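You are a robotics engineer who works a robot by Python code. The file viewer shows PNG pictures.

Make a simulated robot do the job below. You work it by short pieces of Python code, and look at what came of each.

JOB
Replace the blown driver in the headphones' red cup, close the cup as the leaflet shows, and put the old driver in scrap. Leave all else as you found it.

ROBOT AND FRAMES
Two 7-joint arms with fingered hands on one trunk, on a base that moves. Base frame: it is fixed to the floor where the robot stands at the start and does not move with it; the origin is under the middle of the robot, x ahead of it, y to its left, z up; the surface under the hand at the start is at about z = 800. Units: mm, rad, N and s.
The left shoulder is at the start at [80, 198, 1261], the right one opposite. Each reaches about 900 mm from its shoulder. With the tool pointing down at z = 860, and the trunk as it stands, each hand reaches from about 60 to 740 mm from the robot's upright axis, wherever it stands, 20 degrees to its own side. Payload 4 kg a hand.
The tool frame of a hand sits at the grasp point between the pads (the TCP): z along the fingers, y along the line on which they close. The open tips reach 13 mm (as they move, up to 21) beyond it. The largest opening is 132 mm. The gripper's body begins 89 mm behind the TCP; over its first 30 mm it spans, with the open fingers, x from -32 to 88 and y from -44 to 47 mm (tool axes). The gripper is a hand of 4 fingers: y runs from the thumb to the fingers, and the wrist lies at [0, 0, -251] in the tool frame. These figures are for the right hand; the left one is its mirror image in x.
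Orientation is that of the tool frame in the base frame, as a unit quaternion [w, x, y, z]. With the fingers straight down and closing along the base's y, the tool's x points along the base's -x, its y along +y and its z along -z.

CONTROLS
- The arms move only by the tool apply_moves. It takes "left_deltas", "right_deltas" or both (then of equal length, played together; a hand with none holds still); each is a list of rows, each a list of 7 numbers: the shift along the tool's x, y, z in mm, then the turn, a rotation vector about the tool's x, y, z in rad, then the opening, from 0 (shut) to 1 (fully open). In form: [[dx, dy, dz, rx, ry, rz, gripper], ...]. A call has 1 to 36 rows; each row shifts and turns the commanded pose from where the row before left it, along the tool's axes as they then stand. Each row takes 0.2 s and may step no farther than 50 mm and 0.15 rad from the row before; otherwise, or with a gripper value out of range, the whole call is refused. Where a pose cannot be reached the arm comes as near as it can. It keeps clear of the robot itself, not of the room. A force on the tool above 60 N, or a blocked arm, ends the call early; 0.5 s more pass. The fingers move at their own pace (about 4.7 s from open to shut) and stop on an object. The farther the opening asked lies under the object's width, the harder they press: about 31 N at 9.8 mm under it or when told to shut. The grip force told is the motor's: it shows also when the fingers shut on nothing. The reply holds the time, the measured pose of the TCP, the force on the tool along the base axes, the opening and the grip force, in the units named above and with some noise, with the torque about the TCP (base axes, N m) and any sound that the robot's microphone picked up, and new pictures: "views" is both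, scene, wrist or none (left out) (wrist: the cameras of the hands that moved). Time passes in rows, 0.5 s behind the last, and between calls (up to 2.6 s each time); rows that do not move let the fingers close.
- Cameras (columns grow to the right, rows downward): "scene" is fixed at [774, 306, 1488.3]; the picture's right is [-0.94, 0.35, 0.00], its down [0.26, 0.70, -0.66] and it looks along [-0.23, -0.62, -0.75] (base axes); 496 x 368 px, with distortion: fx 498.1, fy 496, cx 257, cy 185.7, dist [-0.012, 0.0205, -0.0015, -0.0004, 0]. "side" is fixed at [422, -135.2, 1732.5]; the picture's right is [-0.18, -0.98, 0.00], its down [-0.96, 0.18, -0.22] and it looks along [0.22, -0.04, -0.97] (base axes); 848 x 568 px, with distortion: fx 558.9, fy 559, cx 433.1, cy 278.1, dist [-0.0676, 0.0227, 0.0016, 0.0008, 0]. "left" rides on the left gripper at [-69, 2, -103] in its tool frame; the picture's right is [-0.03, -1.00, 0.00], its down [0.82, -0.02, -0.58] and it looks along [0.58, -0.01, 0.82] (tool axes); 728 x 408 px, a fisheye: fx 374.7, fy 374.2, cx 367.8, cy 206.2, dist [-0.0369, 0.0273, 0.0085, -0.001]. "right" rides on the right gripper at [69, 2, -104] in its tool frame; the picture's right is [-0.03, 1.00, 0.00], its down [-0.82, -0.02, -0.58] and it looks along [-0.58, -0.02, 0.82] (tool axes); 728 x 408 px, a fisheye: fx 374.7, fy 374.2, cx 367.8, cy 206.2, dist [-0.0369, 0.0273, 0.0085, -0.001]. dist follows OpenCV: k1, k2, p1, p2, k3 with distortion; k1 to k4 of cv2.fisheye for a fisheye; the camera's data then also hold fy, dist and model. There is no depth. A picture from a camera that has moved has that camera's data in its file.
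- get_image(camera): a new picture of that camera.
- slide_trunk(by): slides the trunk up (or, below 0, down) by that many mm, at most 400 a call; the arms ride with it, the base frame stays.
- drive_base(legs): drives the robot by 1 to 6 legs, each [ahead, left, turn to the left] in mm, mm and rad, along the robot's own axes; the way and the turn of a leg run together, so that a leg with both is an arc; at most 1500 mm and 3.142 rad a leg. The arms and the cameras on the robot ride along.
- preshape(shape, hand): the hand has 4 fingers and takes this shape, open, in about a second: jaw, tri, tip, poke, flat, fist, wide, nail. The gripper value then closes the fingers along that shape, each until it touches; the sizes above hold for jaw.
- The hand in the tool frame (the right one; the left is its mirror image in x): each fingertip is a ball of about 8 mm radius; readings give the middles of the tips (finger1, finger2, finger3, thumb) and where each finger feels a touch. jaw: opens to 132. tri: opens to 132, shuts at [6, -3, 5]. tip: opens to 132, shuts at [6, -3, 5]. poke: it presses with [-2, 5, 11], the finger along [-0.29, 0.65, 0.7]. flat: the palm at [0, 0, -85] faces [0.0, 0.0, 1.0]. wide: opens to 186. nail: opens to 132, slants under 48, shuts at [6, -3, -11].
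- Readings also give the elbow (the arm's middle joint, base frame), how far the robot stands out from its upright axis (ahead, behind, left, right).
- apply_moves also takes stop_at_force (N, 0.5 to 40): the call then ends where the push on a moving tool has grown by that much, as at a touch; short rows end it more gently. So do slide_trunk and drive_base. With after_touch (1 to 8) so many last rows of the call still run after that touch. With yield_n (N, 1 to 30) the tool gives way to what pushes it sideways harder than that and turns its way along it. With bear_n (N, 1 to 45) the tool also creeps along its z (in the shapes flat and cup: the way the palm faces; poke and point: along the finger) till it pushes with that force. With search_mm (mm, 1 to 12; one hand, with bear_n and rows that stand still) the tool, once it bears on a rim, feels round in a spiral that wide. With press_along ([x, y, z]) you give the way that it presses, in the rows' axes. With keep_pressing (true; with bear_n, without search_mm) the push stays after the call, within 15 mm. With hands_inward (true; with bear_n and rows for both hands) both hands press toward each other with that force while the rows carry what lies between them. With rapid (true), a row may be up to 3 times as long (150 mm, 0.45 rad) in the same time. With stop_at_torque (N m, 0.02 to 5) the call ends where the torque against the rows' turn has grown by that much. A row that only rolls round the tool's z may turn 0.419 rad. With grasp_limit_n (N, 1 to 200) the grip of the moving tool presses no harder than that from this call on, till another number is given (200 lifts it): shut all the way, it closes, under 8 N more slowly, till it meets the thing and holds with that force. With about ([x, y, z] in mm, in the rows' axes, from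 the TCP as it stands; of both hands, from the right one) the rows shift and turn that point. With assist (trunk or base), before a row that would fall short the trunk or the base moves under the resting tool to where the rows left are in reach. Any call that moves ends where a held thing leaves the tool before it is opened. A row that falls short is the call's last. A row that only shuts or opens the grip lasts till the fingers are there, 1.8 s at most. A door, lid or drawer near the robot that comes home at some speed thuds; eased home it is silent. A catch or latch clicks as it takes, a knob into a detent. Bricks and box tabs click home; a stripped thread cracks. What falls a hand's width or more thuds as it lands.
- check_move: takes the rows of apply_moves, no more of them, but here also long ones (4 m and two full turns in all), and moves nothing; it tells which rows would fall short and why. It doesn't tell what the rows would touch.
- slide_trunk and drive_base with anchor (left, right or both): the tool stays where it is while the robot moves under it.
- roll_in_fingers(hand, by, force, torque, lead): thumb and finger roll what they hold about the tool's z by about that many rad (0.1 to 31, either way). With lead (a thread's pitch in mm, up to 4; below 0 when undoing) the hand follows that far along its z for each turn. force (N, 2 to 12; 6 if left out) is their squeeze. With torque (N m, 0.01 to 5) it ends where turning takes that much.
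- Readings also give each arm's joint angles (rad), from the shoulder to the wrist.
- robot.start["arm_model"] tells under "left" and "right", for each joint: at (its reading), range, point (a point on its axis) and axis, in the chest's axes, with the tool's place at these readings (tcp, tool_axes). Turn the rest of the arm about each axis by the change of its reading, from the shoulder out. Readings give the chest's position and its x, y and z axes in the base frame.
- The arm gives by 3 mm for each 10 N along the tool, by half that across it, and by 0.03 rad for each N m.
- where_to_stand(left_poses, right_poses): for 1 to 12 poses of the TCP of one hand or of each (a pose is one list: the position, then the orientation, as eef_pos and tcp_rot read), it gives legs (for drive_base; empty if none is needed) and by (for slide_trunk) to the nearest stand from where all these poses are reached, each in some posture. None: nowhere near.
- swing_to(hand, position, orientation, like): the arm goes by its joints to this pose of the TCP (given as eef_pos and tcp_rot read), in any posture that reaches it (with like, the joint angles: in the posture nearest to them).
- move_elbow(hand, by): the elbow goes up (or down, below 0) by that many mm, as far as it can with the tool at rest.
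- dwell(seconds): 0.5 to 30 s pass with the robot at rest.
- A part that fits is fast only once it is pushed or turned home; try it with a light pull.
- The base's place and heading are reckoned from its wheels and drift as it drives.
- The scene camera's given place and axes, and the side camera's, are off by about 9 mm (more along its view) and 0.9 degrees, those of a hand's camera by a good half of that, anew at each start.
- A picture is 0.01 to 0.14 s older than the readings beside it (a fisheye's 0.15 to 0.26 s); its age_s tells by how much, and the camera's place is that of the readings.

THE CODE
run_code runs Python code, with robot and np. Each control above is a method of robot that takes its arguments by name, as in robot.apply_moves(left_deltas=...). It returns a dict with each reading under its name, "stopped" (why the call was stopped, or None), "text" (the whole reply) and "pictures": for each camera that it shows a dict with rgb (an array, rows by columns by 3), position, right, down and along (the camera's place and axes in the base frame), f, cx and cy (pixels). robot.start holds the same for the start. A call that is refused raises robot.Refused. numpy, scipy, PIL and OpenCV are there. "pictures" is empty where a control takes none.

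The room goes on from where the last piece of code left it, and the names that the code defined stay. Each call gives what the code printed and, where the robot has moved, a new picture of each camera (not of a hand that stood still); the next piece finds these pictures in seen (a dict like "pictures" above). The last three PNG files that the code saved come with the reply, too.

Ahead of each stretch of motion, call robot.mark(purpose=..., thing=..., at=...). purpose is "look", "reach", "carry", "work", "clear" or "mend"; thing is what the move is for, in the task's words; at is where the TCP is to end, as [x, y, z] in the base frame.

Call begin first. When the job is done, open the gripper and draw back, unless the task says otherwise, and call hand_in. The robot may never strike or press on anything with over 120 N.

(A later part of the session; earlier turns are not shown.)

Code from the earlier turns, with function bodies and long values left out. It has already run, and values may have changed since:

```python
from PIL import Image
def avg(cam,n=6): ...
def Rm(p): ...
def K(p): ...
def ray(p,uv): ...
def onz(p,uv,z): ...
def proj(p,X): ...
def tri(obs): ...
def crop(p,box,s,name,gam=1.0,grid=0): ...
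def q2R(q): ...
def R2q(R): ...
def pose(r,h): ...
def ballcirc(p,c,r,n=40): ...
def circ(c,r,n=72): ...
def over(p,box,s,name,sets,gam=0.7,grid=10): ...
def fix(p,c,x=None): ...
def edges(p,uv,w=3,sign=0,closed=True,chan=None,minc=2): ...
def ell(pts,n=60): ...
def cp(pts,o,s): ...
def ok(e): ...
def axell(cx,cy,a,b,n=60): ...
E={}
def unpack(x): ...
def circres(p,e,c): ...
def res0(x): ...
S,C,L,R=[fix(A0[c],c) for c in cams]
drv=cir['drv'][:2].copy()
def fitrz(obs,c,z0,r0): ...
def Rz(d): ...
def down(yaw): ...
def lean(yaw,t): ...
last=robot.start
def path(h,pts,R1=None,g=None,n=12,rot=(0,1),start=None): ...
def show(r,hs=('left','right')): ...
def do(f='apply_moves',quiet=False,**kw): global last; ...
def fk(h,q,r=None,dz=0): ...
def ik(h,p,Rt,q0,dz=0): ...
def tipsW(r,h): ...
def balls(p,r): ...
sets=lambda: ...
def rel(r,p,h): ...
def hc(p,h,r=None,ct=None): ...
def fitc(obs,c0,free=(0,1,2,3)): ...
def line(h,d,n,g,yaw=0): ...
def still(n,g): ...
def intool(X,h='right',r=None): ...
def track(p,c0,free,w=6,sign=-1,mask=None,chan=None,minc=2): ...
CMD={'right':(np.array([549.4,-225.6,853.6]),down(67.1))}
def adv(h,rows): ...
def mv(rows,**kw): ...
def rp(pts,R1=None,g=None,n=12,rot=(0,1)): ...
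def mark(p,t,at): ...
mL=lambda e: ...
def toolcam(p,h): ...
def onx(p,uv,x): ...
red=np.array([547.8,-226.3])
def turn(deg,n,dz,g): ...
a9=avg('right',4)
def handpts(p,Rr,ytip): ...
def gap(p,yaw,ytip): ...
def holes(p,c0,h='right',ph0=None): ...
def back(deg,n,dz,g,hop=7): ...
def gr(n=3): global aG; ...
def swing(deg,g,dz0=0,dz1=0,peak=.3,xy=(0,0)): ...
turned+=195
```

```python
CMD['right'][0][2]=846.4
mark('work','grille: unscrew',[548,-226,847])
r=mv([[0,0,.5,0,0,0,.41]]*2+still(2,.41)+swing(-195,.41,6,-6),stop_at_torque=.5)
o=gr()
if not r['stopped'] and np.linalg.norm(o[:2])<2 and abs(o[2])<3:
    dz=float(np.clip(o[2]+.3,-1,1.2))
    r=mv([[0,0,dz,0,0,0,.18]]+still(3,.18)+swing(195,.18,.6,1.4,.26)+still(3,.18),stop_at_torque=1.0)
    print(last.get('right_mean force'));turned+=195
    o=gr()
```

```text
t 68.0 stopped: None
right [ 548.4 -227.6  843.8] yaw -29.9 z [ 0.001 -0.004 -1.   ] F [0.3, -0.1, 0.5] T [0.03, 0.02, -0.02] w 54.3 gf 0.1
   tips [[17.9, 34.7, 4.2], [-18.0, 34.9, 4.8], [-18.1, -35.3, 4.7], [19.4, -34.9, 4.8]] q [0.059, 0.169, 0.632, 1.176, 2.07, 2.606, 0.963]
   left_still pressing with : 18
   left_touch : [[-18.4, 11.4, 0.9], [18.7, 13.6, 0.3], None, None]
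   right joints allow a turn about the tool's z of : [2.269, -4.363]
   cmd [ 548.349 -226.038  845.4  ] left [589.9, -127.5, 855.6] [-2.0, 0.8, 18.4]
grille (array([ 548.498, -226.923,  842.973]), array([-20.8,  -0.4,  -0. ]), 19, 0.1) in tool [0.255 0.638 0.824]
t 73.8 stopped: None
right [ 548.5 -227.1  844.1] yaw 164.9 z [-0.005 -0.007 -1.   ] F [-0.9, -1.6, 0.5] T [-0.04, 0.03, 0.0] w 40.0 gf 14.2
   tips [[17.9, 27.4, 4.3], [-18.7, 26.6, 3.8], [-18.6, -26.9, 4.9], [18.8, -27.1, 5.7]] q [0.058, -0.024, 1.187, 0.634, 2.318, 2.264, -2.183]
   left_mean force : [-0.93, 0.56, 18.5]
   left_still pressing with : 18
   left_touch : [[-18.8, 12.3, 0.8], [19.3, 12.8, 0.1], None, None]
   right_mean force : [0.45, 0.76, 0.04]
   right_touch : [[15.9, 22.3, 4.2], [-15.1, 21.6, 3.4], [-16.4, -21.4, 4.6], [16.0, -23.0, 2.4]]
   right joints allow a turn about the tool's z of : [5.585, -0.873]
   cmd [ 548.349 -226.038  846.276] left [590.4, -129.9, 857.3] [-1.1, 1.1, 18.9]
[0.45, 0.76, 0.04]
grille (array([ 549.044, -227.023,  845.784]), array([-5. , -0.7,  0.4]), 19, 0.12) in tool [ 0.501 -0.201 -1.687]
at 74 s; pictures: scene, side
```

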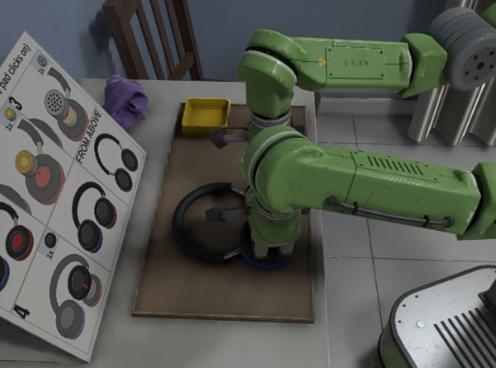

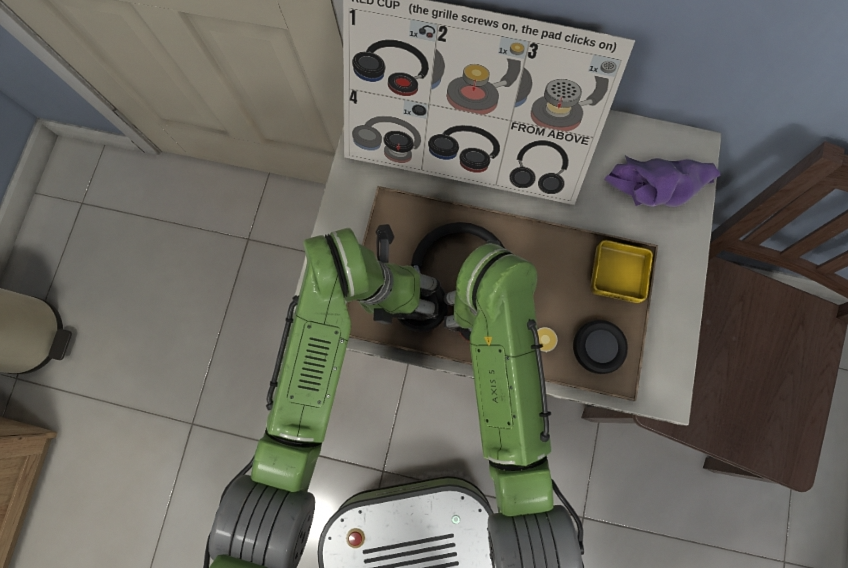

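```python
CMD['right'][0][2]=845.2
mark('work','grille: lift it off',[548,-226,853])
r=mv([[0,0,-1,0,0,0,.18]]*8,stop_at_force=3)
o=gr()
crop(aG,(200,0,540,300),3,'b.png',.6,20);
```

```text
t 74.9 stopped: stopped in row 3 (right hand): the force on the tool changed by as much as was asked; the commanded pose now lies on the row's line, as far along as the tool got
right [ 549.1 -226.7  845. ] yaw 164.9 z [-0.004 -0.003 -1.   ] F [0.6, -0.1, -3.3] T [0.0, -0.01, 0.0] w 39.6 gf 16.2
   tips [[18.0, 27.6, 4.5], [-18.7, 26.6, 3.8], [-18.6, -26.9, 4.9], [18.8, -27.1, 5.7]] q [0.058, -0.03, 1.19, 0.639, 2.318, 2.264, -2.183]
   left_still pressing with : 18
   left_touch : [[-19.1, 11.7, 0.1], [18.4, 13.1, -1.0], None, None]
   right_touch : [[16.1, 22.2, 4.2], [-15.5, 21.5, 3.7], [-16.9, -22.6, 4.9], [15.9, -22.6, 2.9]]
   right joints allow a turn about the tool's z of : [5.585, -0.873]
   stopped in row 3 (right hand) : the force on the tool changed by as much as was asked; the commanded pose now lies on the row's line, as far along as the tool got
   cmd [ 548.349 -226.038  845.   ] left [590.3, -129.9, 857.3] [-0.4, 0.4, 19.4]
grille (array([ 549.725, -226.527,  846.779]), array([-5.1, -0.5,  0.4]), 19, 0.11) in tool [ 0.552 -0.321 -1.782]
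at 75 s; pictures: scene, side, b.png
```

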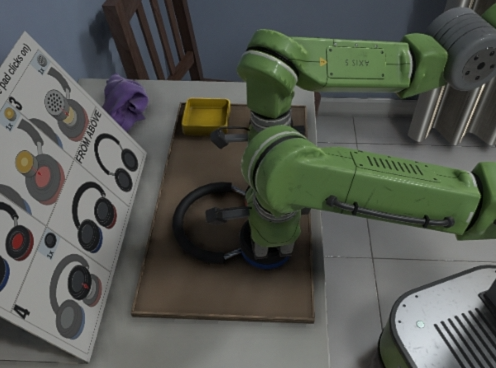

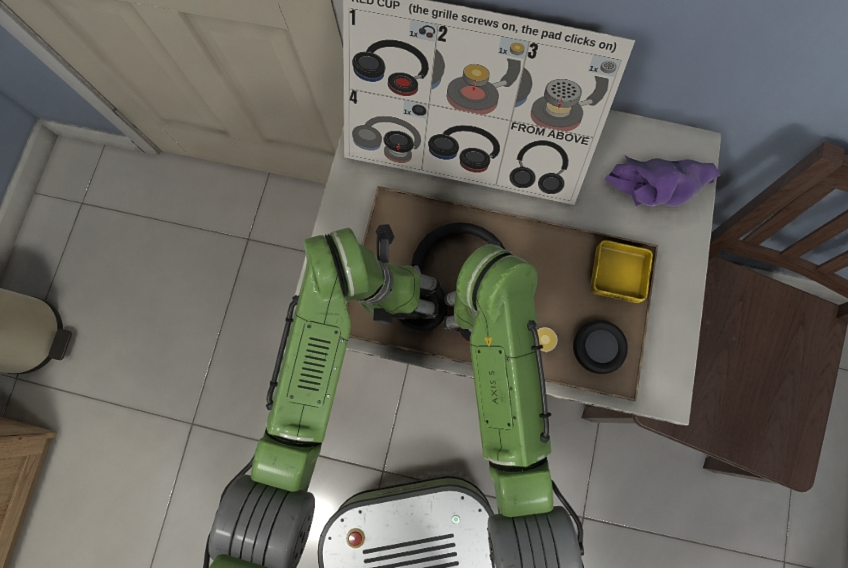

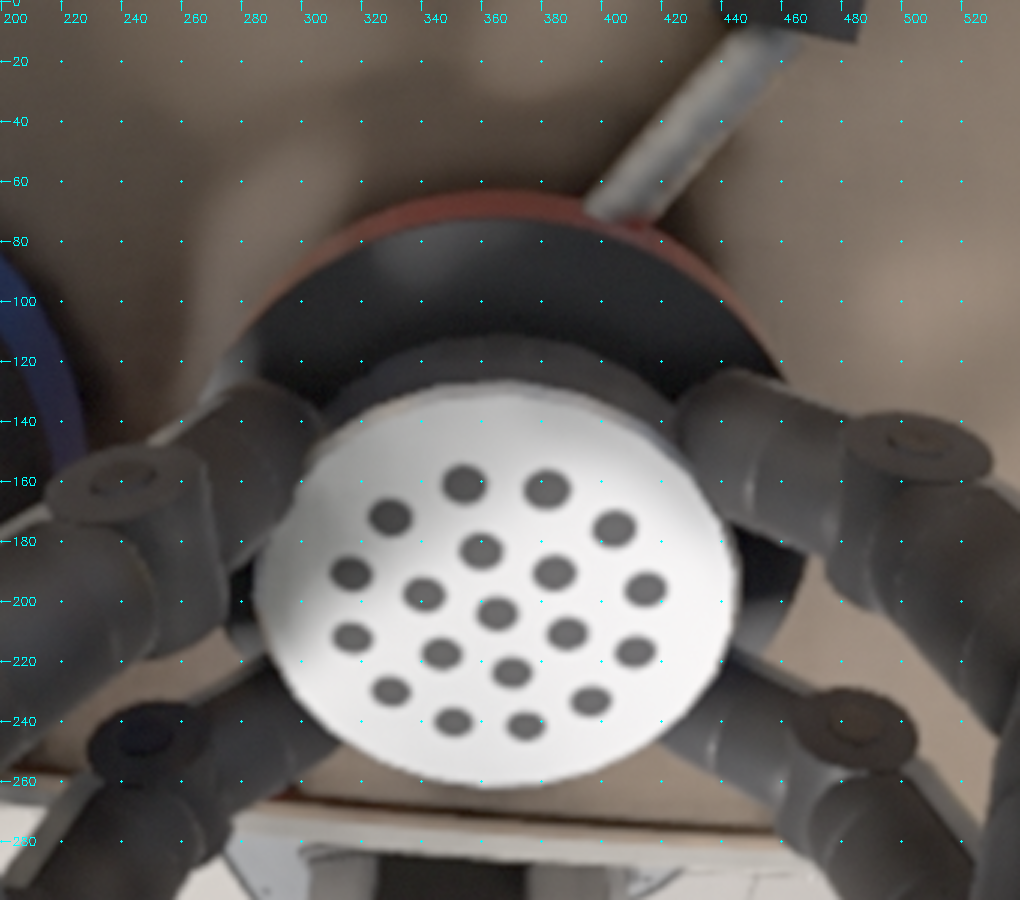

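```python
def stroke():
    global turned
    r=mv([[0,0,.4,0,0,0,.41]]*2+still(2,.41)+swing(-195,.41,6,-6),stop_at_torque=.5)
    o=gr()
    if not r['stopped'] and np.linalg.norm(o[:2])<2 and abs(o[2])<3:
        dz=float(np.clip(o[2]+.3,-1,1.5))
        r=mv([[float(o[0])*.4,float(o[1])*.4,dz,0,0,0,.18]]+still(3,.18)+swing(195,.18,1.2,2.4,.26)+still(3,.18),stop_at_torque=1.0)
        print(last.get('right_mean force'));turned+=195
        o=gr()
CMD['right'][0][2]=846.5
mark('work','grille: unscrew',[548,-226,848])
stroke()
```

```text
t 80.4 stopped: None
right [ 549.3 -226.8  844.6] yaw -29.8 z [ 0.004 -0.001 -1.   ] F [0.2, 0.6, 0.0] T [-0.05, 0.01, -0.03] w 54.9 gf 0.0
   tips [[18.2, 35.1, 4.6], [-18.1, 34.6, 5.2], [-18.6, -35.3, 5.4], [18.7, -34.9, 5.1]] q [0.059, 0.183, 0.595, 1.211, 2.054, 2.628, 0.944]
   left_still pressing with : 18
   left_touch : [[-19.1, 13.3, -0.4], [20.0, 11.4, -0.2], None, None]
   right joints allow a turn about the tool's z of : [2.269, -4.363]
   cmd [ 548.349 -226.038  845.7  ] left [590.2, -130.3, 857.1] [-0.6, -0.9, 17.3]
grille (array([ 550.333, -227.745,  845.009]), array([-4.8, -0.3, -0.1]), 19, 0.12) in tool [-1.367 -0.307 -0.404]
t 86.1 stopped: None
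right [ 548.7 -225.8  844.7] yaw 164.9 z [-0.001 -0.006 -1.   ] F [1.8, 2.5, -1.9] T [-0.07, 0.06, 0.0] w 39.0 gf 20.1
   tips [[17.9, 26.5, 3.4], [-17.2, 28.1, 4.8], [-18.1, -26.3, 5.1], [18.9, -25.8, 4.5]] q [0.056, -0.026, 1.169, 0.67, 2.306, 2.281, -2.196]
   left_mean force : [-0.92, 0.14, 18.54]
   left_still pressing with : 18
   left_touch : [[-18.9, 12.1, -0.1], [18.6, 13.3, -0.8], None, None]
   right_mean force : [1.08, 1.45, -1.76]
   right_touch : [[14.7, 22.2, 4.0], [-16.7, 22.2, 6.3], [-15.9, -23.4, 5.4], [16.5, -23.3, 3.7]]
   right joints allow a turn about the tool's z of : [5.585, -0.873]
   cmd [ 548.761 -226.418  849.404] left [590.3, -130.0, 857.2] [-1.4, -0.2, 18.5]
[1.08, 1.45, -1.76]
grille (array([ 547.74 , -225.575,  846.059]), array([ 9.3, -0.7,  0.3]), 19, 0.1) in tool [-0.985  0.04  -1.359]
at 86 s; pictures: scene, side
```

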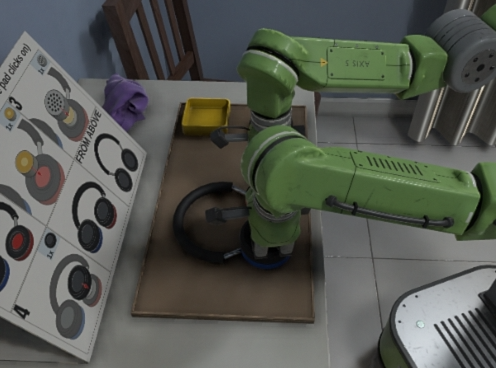

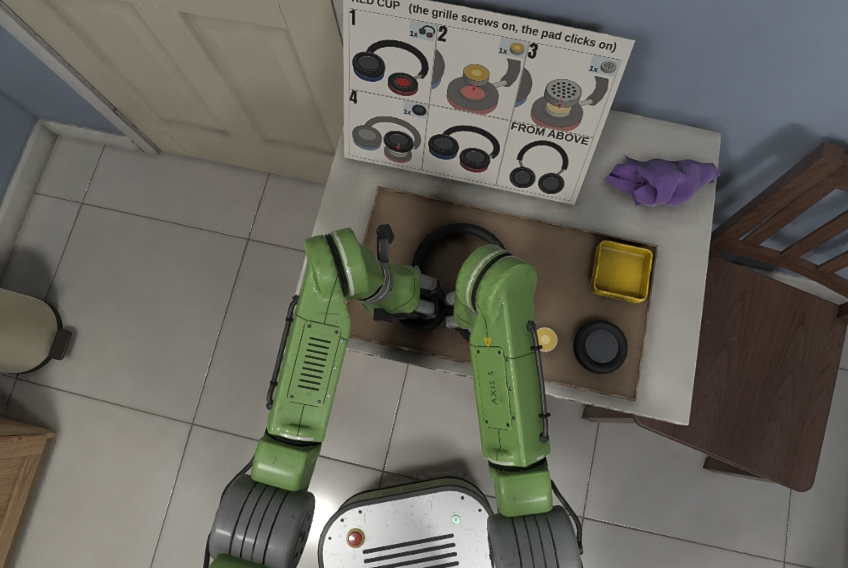

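```python
CMD['right'][0][2]=846.8
mark('work','grille: unscrew',[548,-226,849])
stroke()
Lx=avg('left',3);crop(Lx,(460,60,680,240),5,'b.png',.5,20);
```

```text
t 91.0 stopped: None
right [ 548.5 -226.6  847.2] yaw -30.1 z [ 0.  0. -1.] F [-0.1, -1.1, 0.4] T [0.02, -0.01, 0.02] w 54.8 gf 0.0
   tips [[18.0, 35.1, 5.2], [-18.0, 35.0, 5.3], [-17.8, -34.9, 5.0], [18.1, -34.7, 5.2]] q [0.061, 0.197, 0.572, 1.232, 2.025, 2.665, 0.916]
   left_still pressing with : 18
   left_touch : [[-19.5, 12.6, 0.1], [18.9, 13.3, -1.3], None, None]
   right joints allow a turn about the tool's z of : [2.269, -4.363]
   cmd [ 548.761 -226.418  846.   ] left [590.3, -130.3, 857.1] [-0.7, 0.1, 17.5]
grille (array([ 548.006, -227.197,  844.748]), array([ 7.5, -0.4, -0.1]), 19, 0.11) in tool [ 0.127 -0.764  2.452]
t 95.9 stopped: None
right [ 549.7 -228.2  848.6] yaw 165.2 z [-0.002 -0.002 -1.   ] F [-0.1, 0.4, -0.6] T [-0.01, 0.0, -0.04] w 39.4 gf 19.7
   tips [[17.6, 25.9, 4.1], [-17.4, 26.4, 4.8], [-17.5, -26.2, 4.2], [18.9, -26.3, 4.1]] q [0.061, -0.017, 1.161, 0.677, 2.299, 2.299, -2.213]
   left_mean force : [-0.52, -0.44, 17.96]
   left_still pressing with : 18
   left_touch : [[-18.8, 13.2, -0.5], [18.8, 12.3, 0.2], None, None]
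   right_mean force : [0.27, 0.04, -0.35]
   right_touch : [[16.3, 21.6, 4.0], [-15.8, 21.7, 3.8], [-16.0, -22.2, 5.3], [15.7, -22.3, 4.0]]
   right joints allow a turn about the tool's z of : [5.585, -0.873]
   cmd [ 548.564 -226.657  848.1  ] left [590.3, -130.4, 857.1] [-0.2, -0.7, 18.1]
[0.27, 0.04, -0.35]
grille (array([ 549.74 , -228.17 ,  850.458]), array([25.6,  0.1,  0.7]), 19, 0.1) in tool [ 0.028 -0.036 -1.858]
at 96 s; pictures: scene, side, b.png
```

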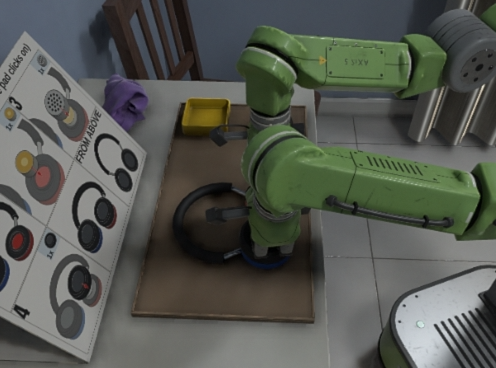

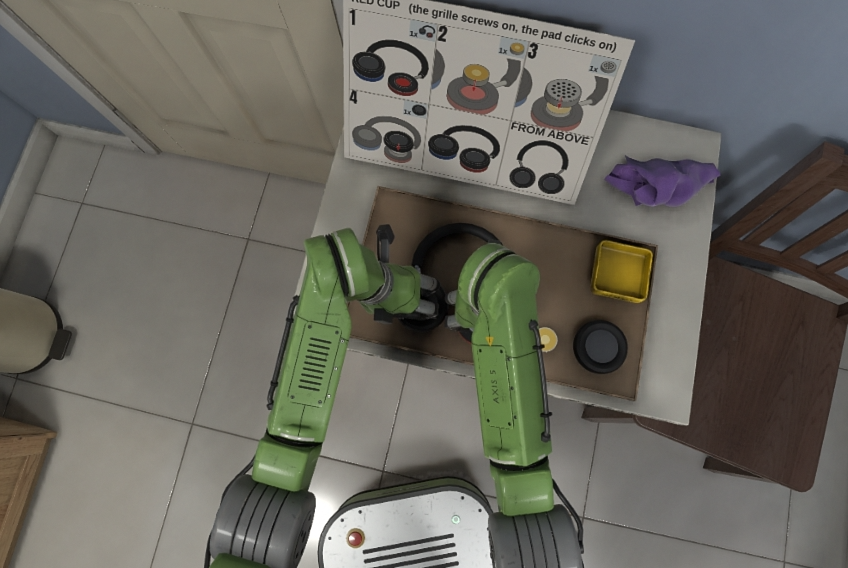

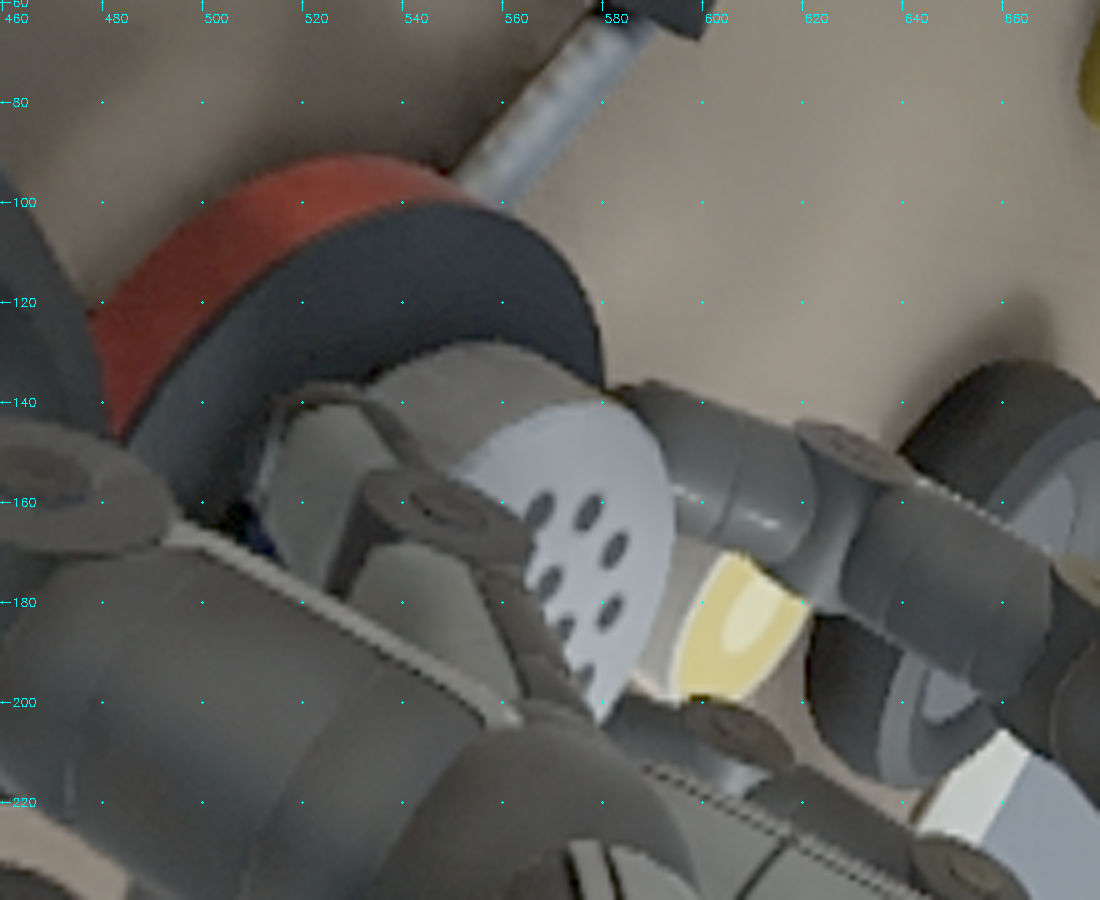

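```python
print([(z,round(gap([549,-227,z],165,26.5))) for z in(848,855,862,870)])
CMD['right'][0][:]=[549,-227.2,848.4]
grS=np.array([591.,-357.])
mark('carry','grille',[*grS,823])
r=mv([[0,0,-2.5,0,0,0,.18]]*5,stop_at_force=3)
if not r['stopped']:
    rows=rp([[548,-232,872],[*grS,872],[*grS,830]],down(135),.18,13)
    print(robot.check_move(right_deltas=rows)['text'])
    r=mv(rows)
    o=gr()
    if not r['stopped']: r=mv([[0,0,1.5,0,0,0,.18]]*9,stop_at_force=2.5)
    S12=fix(avg('side'),'side');aL12=avg('left');L12=hc(aL12,'left')
    crop(S12,(425,275,525,360),11,'a.png',.6,10);crop(L12,(460,70,640,230),7,'b.png',.5,10)
```

```text
[(848, 17), (855, 16), (862, 15), (870, 15)]
t 97.7 stopped: None
right [ 548.3 -226.7  860.6] yaw 165.1 z [-0.002 -0.002 -1.   ] F [-0.2, 0.0, 0.2] T [0.01, -0.02, 0.0] w 39.3 gf 19.7
   tips [[17.6, 25.9, 4.1], [-17.4, 26.4, 4.8], [-17.5, -26.2, 4.2], [18.9, -26.3, 4.1]] q [0.059, -0.019, 1.197, 0.665, 2.272, 2.337, -2.238]
   left_still pressing with : 18
   left_touch : [[-19.1, 12.9, 0.2], [18.5, 12.7, -0.3], None, None]
   right_touch : [[16.0, 22.0, 4.3], [-15.3, 21.7, 5.2], [-16.3, -22.2, 4.9], [15.9, -22.4, 4.2]]
   right joints allow a turn about the tool's z of : [5.585, -0.873]
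   cmd [ 549.  -227.2  860.9] left [590.3, -130.4, 857.1] [-0.4, -0.2, 18.2]
every row is in reach
right fingertips at the last pose, as now bent (base frame): [[585.0, -388.0, 826.0], [560.0, -362.0, 826.0], [597.0, -325.0, 825.0], [623.0, -351.0, 826.0]]
t 100.9 stopped: None
right [ 591.3 -355.8  829.8] yaw 135.4 z [ 0. -0. -1.] F [-0.3, 0.7, -1.4] T [0.01, -0.04, 0.0] w 39.4 gf 19.8
   tips [[17.4, 26.1, 3.2], [-17.4, 26.4, 4.8], [-17.5, -26.2, 4.2], [18.9, -26.3, 4.1]] q [0.3, 0.36, 0.785, 0.581, 2.402, 2.14, -1.833]
   left_still pressing with : 18
   left_touch : [[-19.8, 12.4, -0.7], [19.4, 13.0, 0.2], None, None]
   right_touch : [[15.5, 22.4, 4.3], [-16.4, 22.1, 4.0], [-15.7, -21.7, 5.3], [15.4, -21.6, 5.0]]
   right joints allow a turn about the tool's z of : [4.887, -1.222]
   cmd [ 591. -357.  830.] left [589.6, -129.7, 856.3] [-0.5, 1.1, 18.6]
grille (array([ 591.365, -355.713,  831.67 ]), array([-4.2,  0.4,  0. ]), 19, 0.1) in tool [-0.015 -0.107 -1.87 ]
t 103.2 stopped: stopped in row 8 (right hand): the force on the tool changed by as much as was asked; the commanded pose now lies on the row's line, as far along as the tool got
right [ 591.1 -358.   821.3] yaw 135.4 z [-0.001  0.003 -1.   ] F [1.0, -0.6, 1.2] T [0.02, -0.04, 0.0] w 39.4 gf 19.9
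   tips [[17.4, 26.1, 3.2], [-17.4, 26.4, 4.8], [-17.5, -26.2, 4.2], [18.9, -26.3, 4.1]] q [0.3, 0.367, 0.761, 0.581, 2.417, 2.114, -1.819]
   left_still pressing with : 18
   left_touch : [[-19.1, 12.6, 0.7], [18.5, 12.5, 0.0], None, None]
   right_touch : [[15.4, 22.1, 4.0], [-15.7, 22.0, 4.1], [-16.0, -22.2, 5.4], [15.7, -21.5, 4.0]]
   right joints allow a turn about the tool's z of : [4.887, -1.222]
   stopped in row 8 (right hand) : the force on the tool changed by as much as was asked; the commanded pose now lies on the row's line, as far along as the tool got
   cmd [ 591.  -357.   821.3] left [589.6, -129.7, 856.3] [-0.8, 0.6, 18.1]
at 104 s; pictures: scene, right, side, a.png, b.png
```

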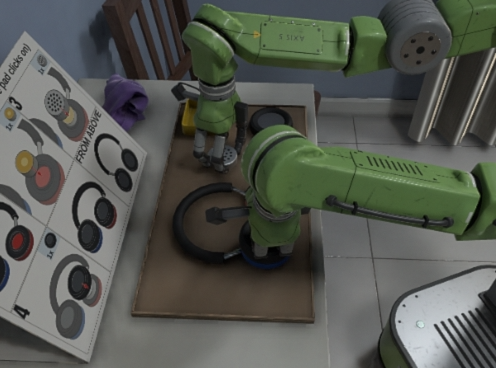

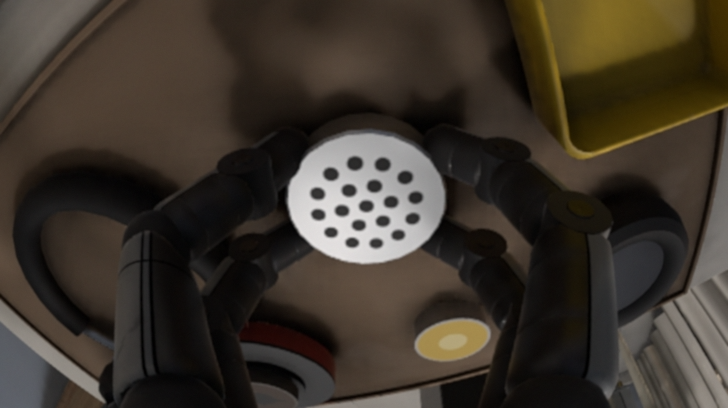

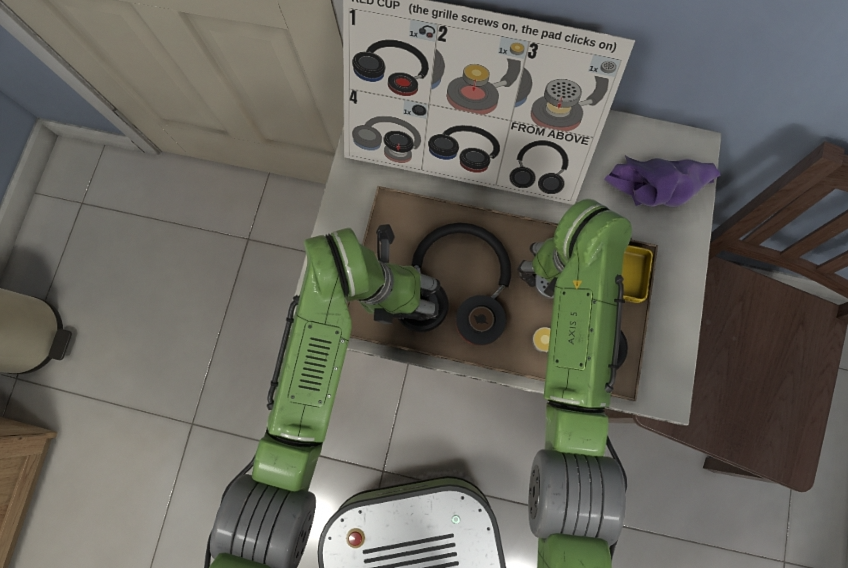

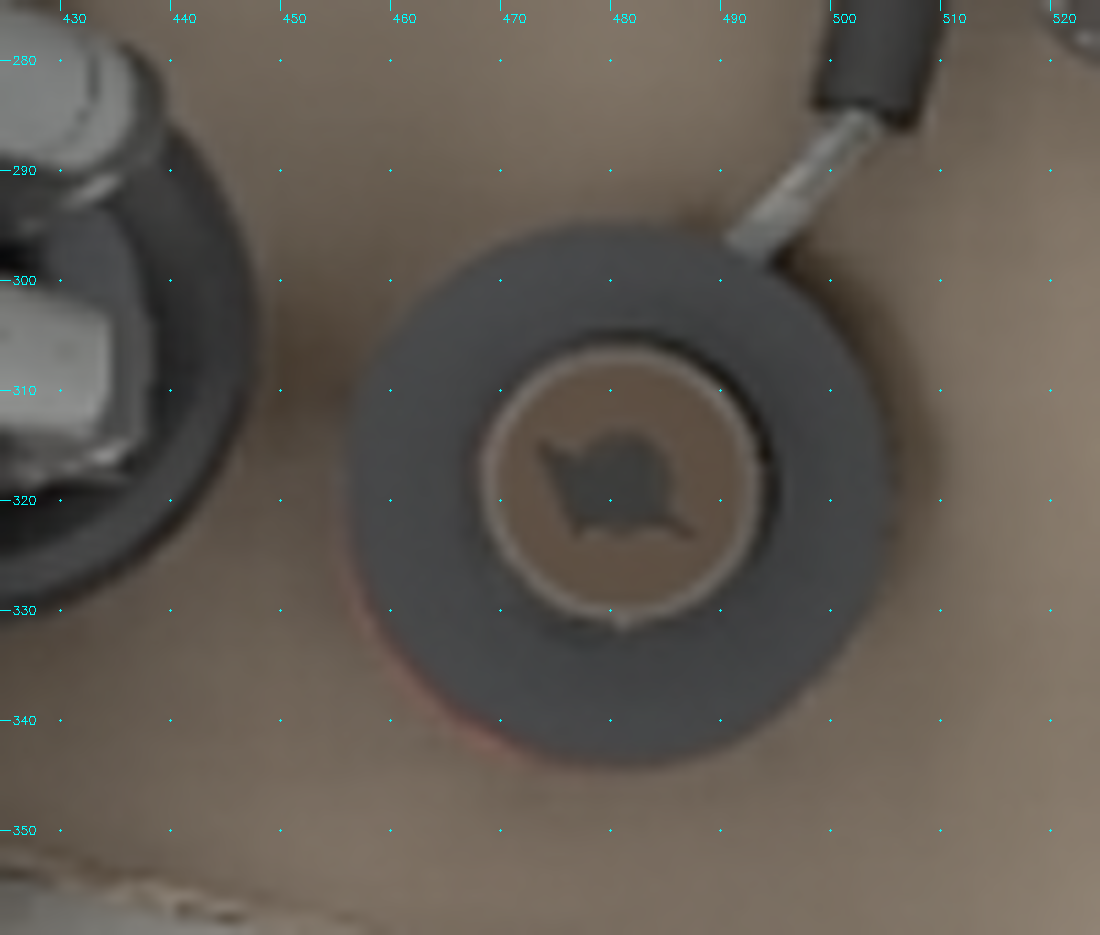

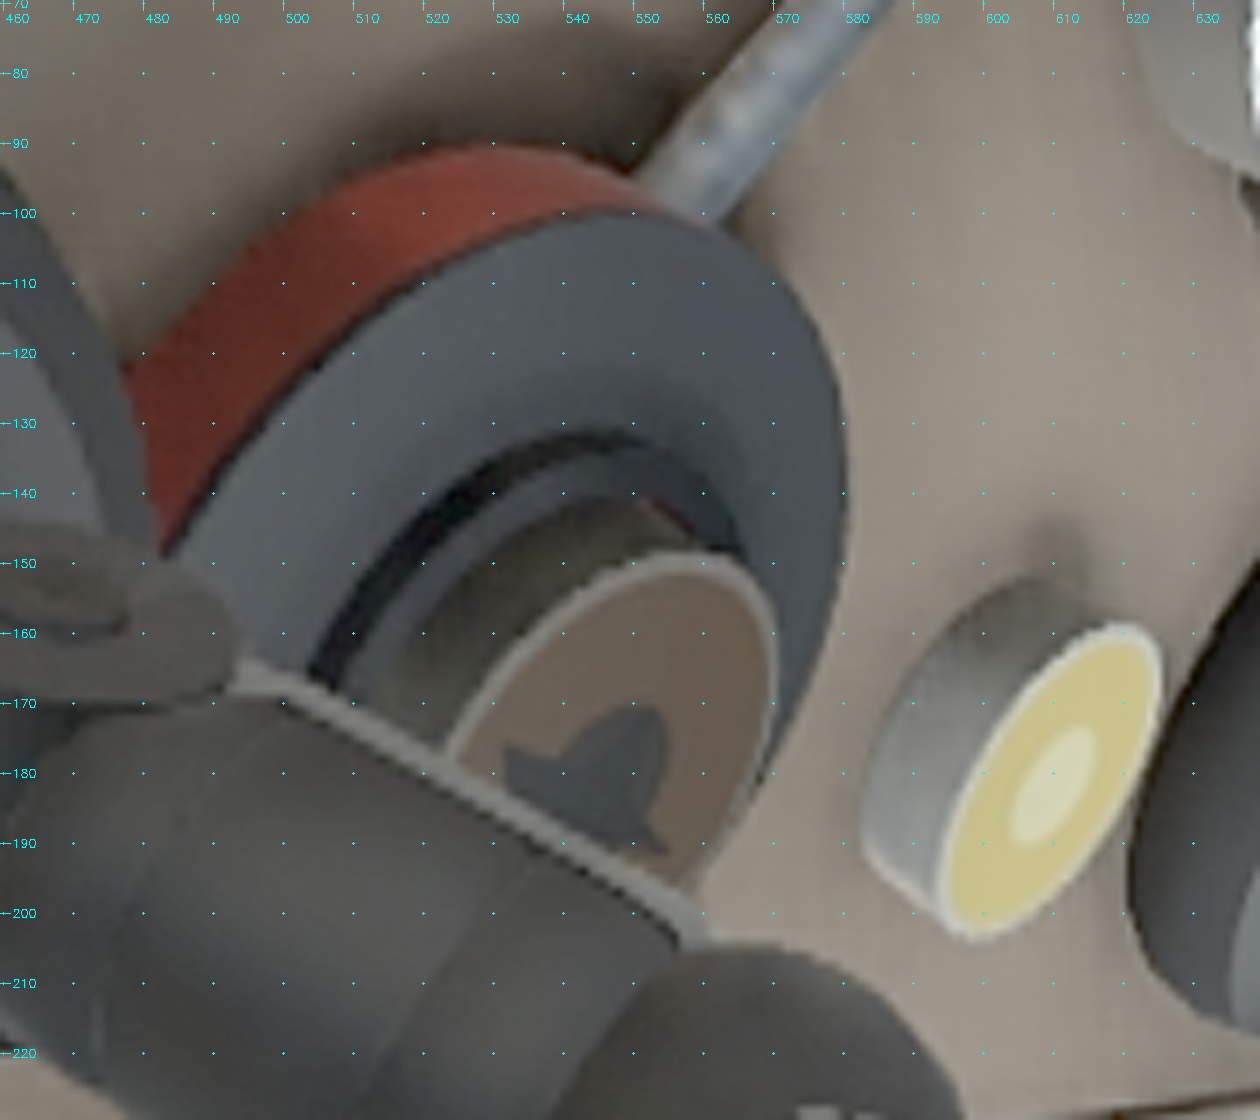

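```python
eS=ok(edges(S12,axell(481,318.5,12.8,12.8),2,-1))
eSb=ok(edges(S12,axell(480.8,319.6,25,25),2,1,chan=(1,0,-1)))
o_=(460,70)
eT=cp([(447,755),(490,680),(560,605),(630,562),(690,550),(745,570),(775,630),(778,700),(755,790)],o_,7)
eB=cp([(170,555),(215,480),(290,390),(380,305),(470,250),(560,215),(630,208),(720,228),(800,300),(840,390),(848,480),(835,600),(795,720)],o_,7)
eCb=cp([(305,670),(350,585),(420,505),(500,452),(580,428),(640,433)],o_,7)
eCt=cp([(330,682),(380,595),(450,520),(530,468),(610,446),(670,452),(720,495),(745,555)],o_,7)
eCi=cp([(378,690),(420,620),(490,548),(560,508),(620,495),(680,508),(715,545)],o_,7)
for LL in (L12,fix(aL12,'left')):
    cT,m=fitc([(S12,eS),(LL,eT)],[*red,841,20.3]);print('old top',cT,m)
    cB,m=fitc([(S12,eSb),(LL,eB)],[*red,828,41.3]);print('baffle',cB,m)
    for n_,e_ in(('collar bottom',eCb),('collar top',eCt),('collar inner',eCi)): print(n_,fitc([(LL,e_)],[*cB[:2],830,24],(2,3)))
    eN=cp([(937,890),(950,800),(1000,710),(1070,640),(1125,620),(1160,660),(1150,760),(1095,860),(1030,925),(975,941)],o_,7)
    cN,m=fitc([(S,E['drv','side']),(LL,eN)],[*drv,821,20.3]);print('new top',cN,m)
    print('new bottom',fitc([(LL,cp([(860,830),(872,740),(920,660),(990,595),(1040,577)],o_,7))],[*cN[:2],808,cN[3]],(2,)))
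a12=avg('right',4);crop(a12,(220,280,520,408),4.5,'a.png',.5,10);
```

```text
old top [ 546.486 -227.189  839.408   20.461] 0.08
baffle [ 547.671 -228.121  826.667   40.882] 0.17
collar bottom (array([ 547.671, -228.121,  826.538,   23.171]), 0.34)
collar top (array([ 547.671, -228.121,  830.052,   23.606]), 0.67)
collar inner (array([ 547.671, -228.121,  831.438,   20.102]), 0.63)
new top [ 496.505 -324.973  820.888   20.425] 0.14
new bottom (array([ 496.505, -324.973,  808.874,   20.425]), 0.61)
old top [ 546.408 -227.17   841.405   20.558] 0.1
baffle [ 547.627 -228.102  828.909   40.921] 0.14
collar bottom (array([ 547.627, -228.102,  829.443,   23.841]), 0.22)
collar top (array([ 547.627, -228.102,  832.544,   24.018]), 0.3)
collar inner (array([ 547.627, -228.102,  833.998,   20.611]), 0.31)
new top [ 496.44  -324.685  822.573   20.375] 0.13
new bottom (array([ 496.44 , -324.685,  810.707,   20.375]), 0.24)
at 106 s; pictures: a.png
```

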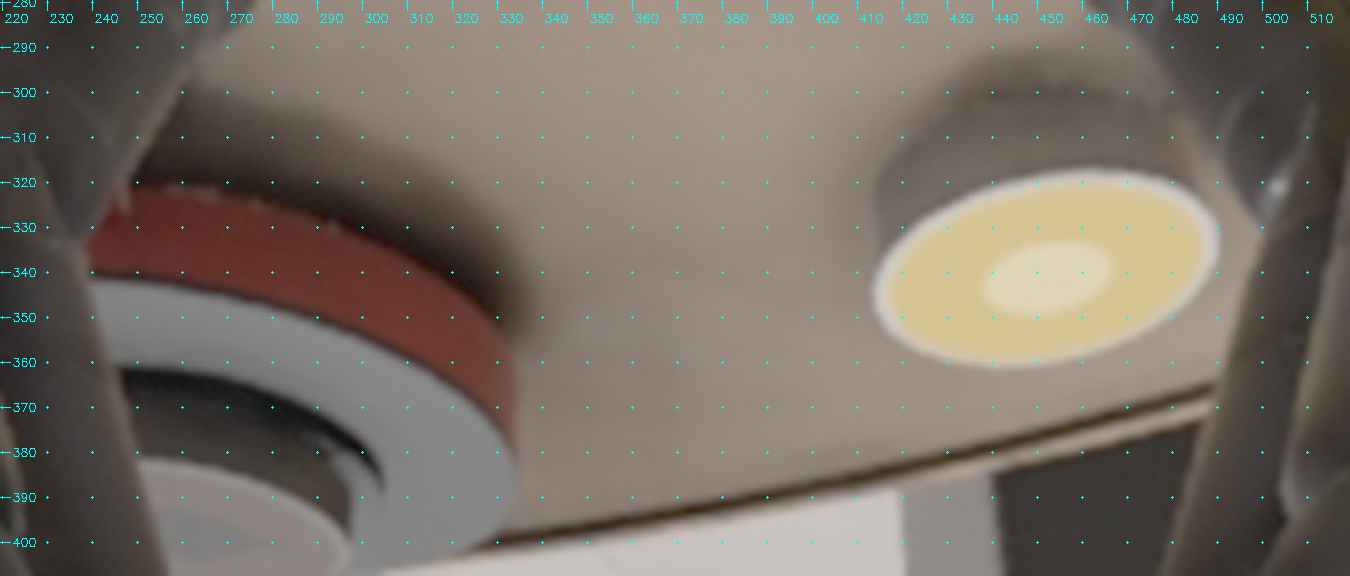

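```python
mark('clear','grille',[*grS,822])
r=mv(still(2,.41)+[[0,0,-.4,0,0,0,.41]]*2)
o=gr();grP=holes(hc(aG,'right'),pose(last,'right')[0])[0]
old=np.array([547.6,-226.3])
mark('reach','old driver',[*old,858])
rows=rp([[*grS,845],[*grS,872],[*old,876],[*old,857]],down(112),lambda t:.41 if t<.3 else .31,14,rot=(.2,.9))
r=mv(rows)
a13=avg('right',4);R13=hc(a13,'right')
cO,m,e=track(R13,[*old,840,20.4],(0,1,2),8,minc=5);print(cO,m,len(e),intool(cO))
over(R13,(230,40,510,290),4.5,'a.png',[circ(cO[:3],cO[3]),circ([*cO[:2],cO[2]-12.6],41),balls(R13,last)],.55,20)
```

```text
t 107.9 stopped: None
right [ 591.5 -356.9  822. ] yaw 135.4 z [ 0. -0. -1.] F [-0.2, 0.3, 2.5] T [0.03, -0.02, 0.03] w 54.7 gf 0.2
   tips [[17.2, 35.7, 5.2], [-18.0, 37.0, 4.9], [-17.5, -37.5, 5.9], [19.4, -34.7, 5.8]] q [0.302, 0.367, 0.763, 0.581, 2.414, 2.117, -1.82]
   left_still pressing with : 18
   left_touch : [[-18.8, 13.4, -0.3], [18.8, 12.0, 0.1], None, None]
   right_touch : [[18.8, 35.9, 14.6], [-18.2, 37.7, 14.6], [-17.9, -38.2, 15.0], None]
   right joints allow a turn about the tool's z of : [4.887, -1.222]
   cmd [ 591.  -357.   822.1] left [589.6, -129.6, 856.3] [0.7, -1.2, 17.7]
grille (array([ 591.811, -357.115,  821.428]), array([-2.4,  0.3,  0.1]), 19, 0.11) in tool [ 0.372 -0.065  0.572]
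t 111.3 stopped: None
right [ 546.4 -226.8  857.9] yaw 112.2 z [-0.005 -0.004 -1.   ] F [0.9, -0.8, 0.2] T [0.02, 0.04, 0.01] w 39.5 gf 0.2
   tips [[18.1, 27.9, 5.5], [-17.9, 29.2, 5.2], [-18.1, -28.9, 5.2], [18.9, -28.4, 6.2]] q [0.058, 0.021, 1.038, 0.838, 2.194, 2.443, -1.389]
   left_still pressing with : 18
   left_touch : [[-19.0, 13.4, 1.1], [18.8, 11.8, 0.5], None, None]
   right joints allow a turn about the tool's z of : [4.712, -1.745]
   cmd [ 547.6 -226.3  857. ] left [589.6, -129.6, 856.3] [0.3, -0.6, 17.4]
[ 546.656 -225.475  837.41    20.4  ] 0.13 72 [-1.165 -0.862 20.483]
at 111 s; pictures: scene, right, side, a.png
```

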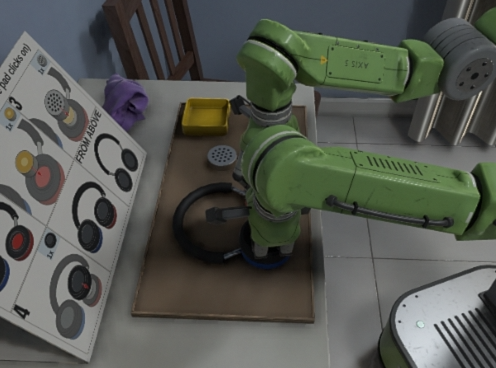

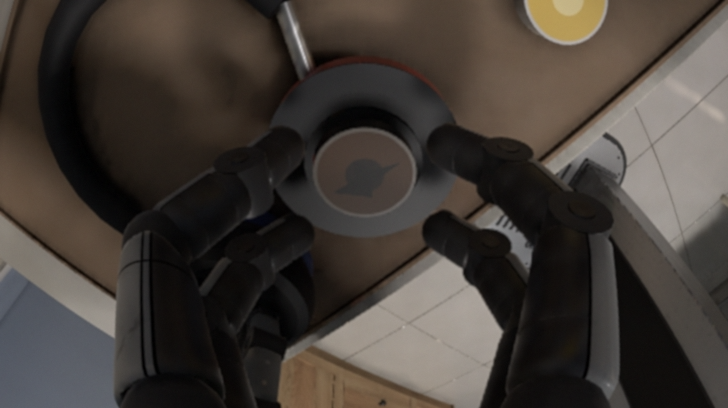

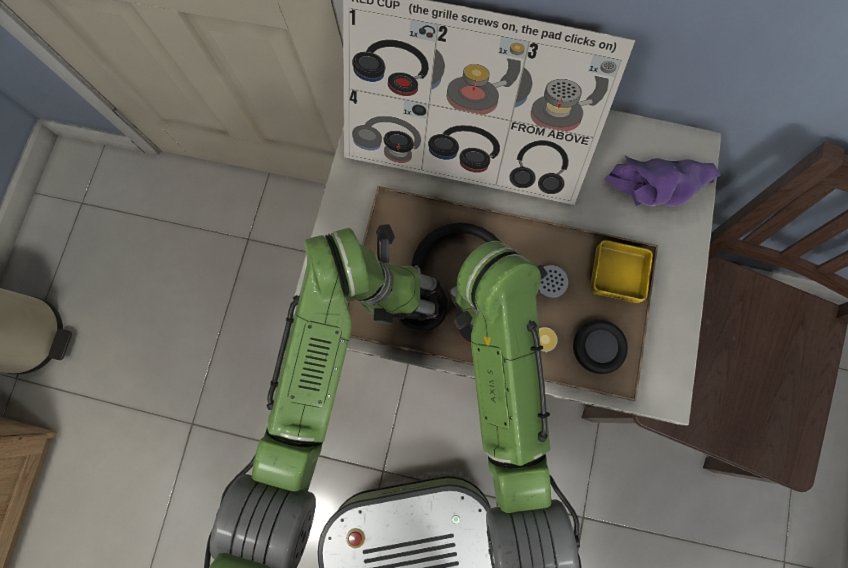

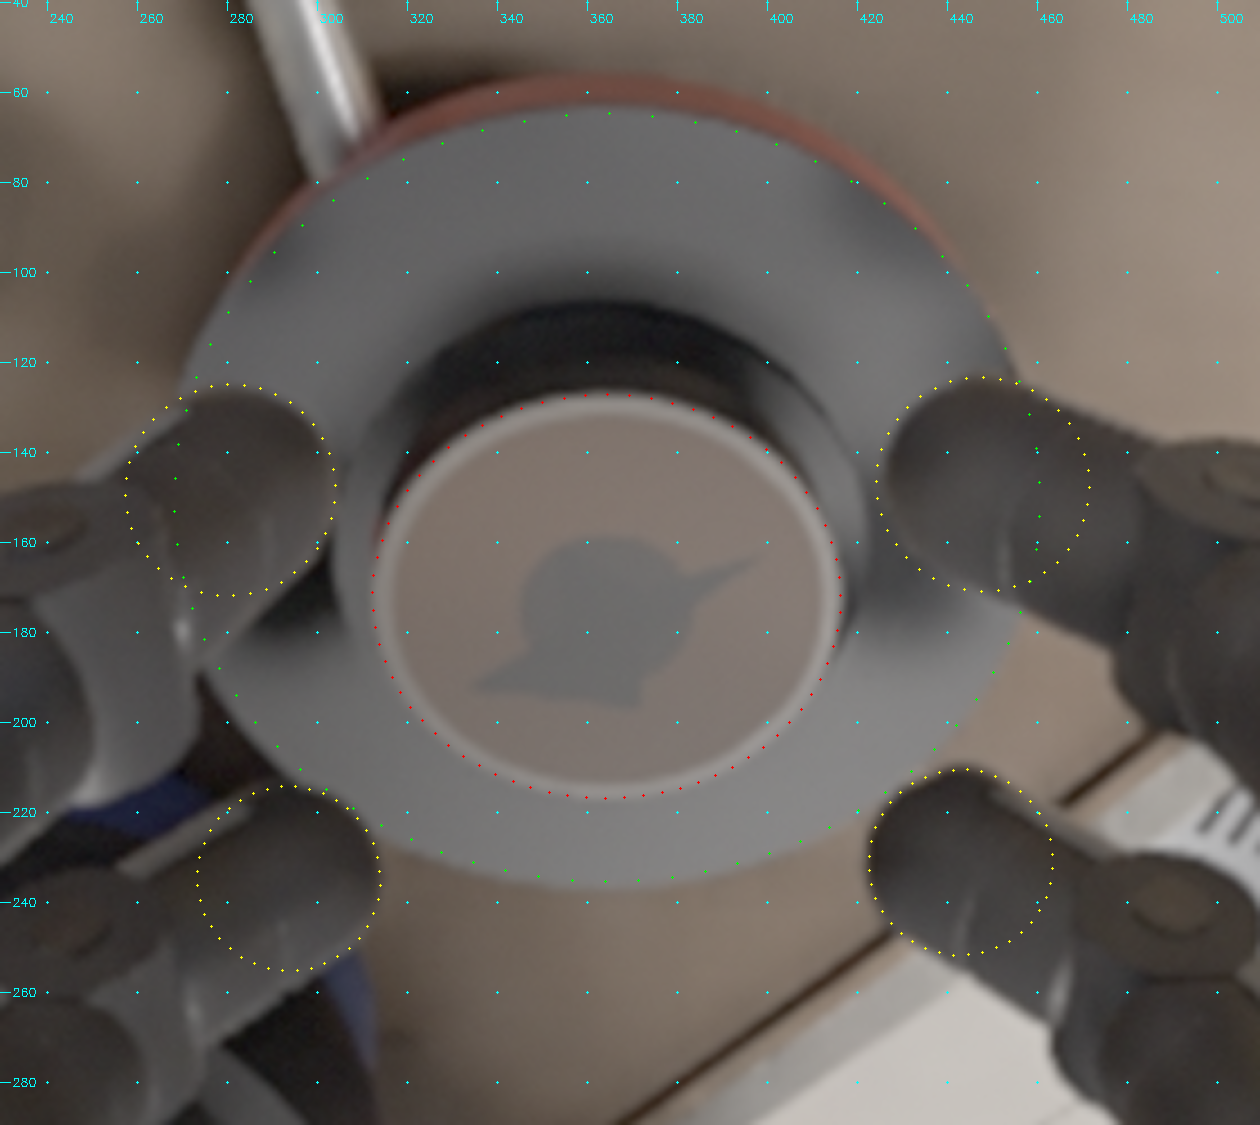

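```python
RDV=20.05
cO,m,e=track(R13,[*cO[:3],RDV],(0,1,2),4,minc=5);o=intool(cO);print(cO,m,o)
def nofing(e): return (e[:,1]<112)|((abs(e[:,0]-365)<45))
cb,m,e=track(R13,[*cO[:2],cO[2]-12.6,41],(0,1,2),5,sign=1,chan=(1,0,-1),mask=nofing,minc=1.5);print('baffle',cb,m,len(e),intool(cb))
tg=CMD['right'][0]+CMD['right'][1]@np.r_[o[0],o[1],o[2]-4.2]
mark('reach','old driver',tg)
r=mv(rp([tg],None,.31,5),stop_at_force=3)
a14=avg('right',4);R14=hc(a14,'right')
cO,m,e=track(R14,cO,(0,1,2),8,minc=5);print(cO,m,len(e),intool(cO))
over(R14,(230,40,510,290),4.5,'a.png',[circ(cO[:3],cO[3]),circ([*cO[:2],cO[2]-12.6],41),balls(R14,last)],.55,20)
```

```text
[ 547.098 -226.673  839.584   20.05 ] 0.11 [ 0.115 -0.806 18.312]
baffle [ 547.697 -226.677  827.822   41.   ] 0.28 35 [ 0.325 -1.431 30.07 ]
t 112.9 stopped: None
right [ 549.7 -226.2  842.1] yaw 112.2 z [-0.005 -0.004 -1.   ] F [0.3, 0.1, -0.7] T [0.01, -0.01, 0.01] w 39.5 gf 0.1
   tips [[18.1, 27.9, 5.5], [-17.9, 29.2, 5.2], [-18.1, -28.9, 5.2], [18.9, -28.4, 6.2]] q [0.056, 0.031, 0.99, 0.852, 2.229, 2.396, -1.353]
   left_still pressing with : 18
   left_touch : [[-18.6, 12.7, -0.1], [19.0, 11.5, 0.3], None, None]
   right joints allow a turn about the tool's z of : [4.712, -1.745]
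   cmd [ 548.39  -226.105  842.888] left [589.6, -129.6, 856.3] [0.4, -0.6, 17.5]
[ 549.888 -226.605  837.774   20.05 ] 0.13 69 [ 0.439 -0.047  4.327]
at 113 s; pictures: scene, right, side, a.png
```

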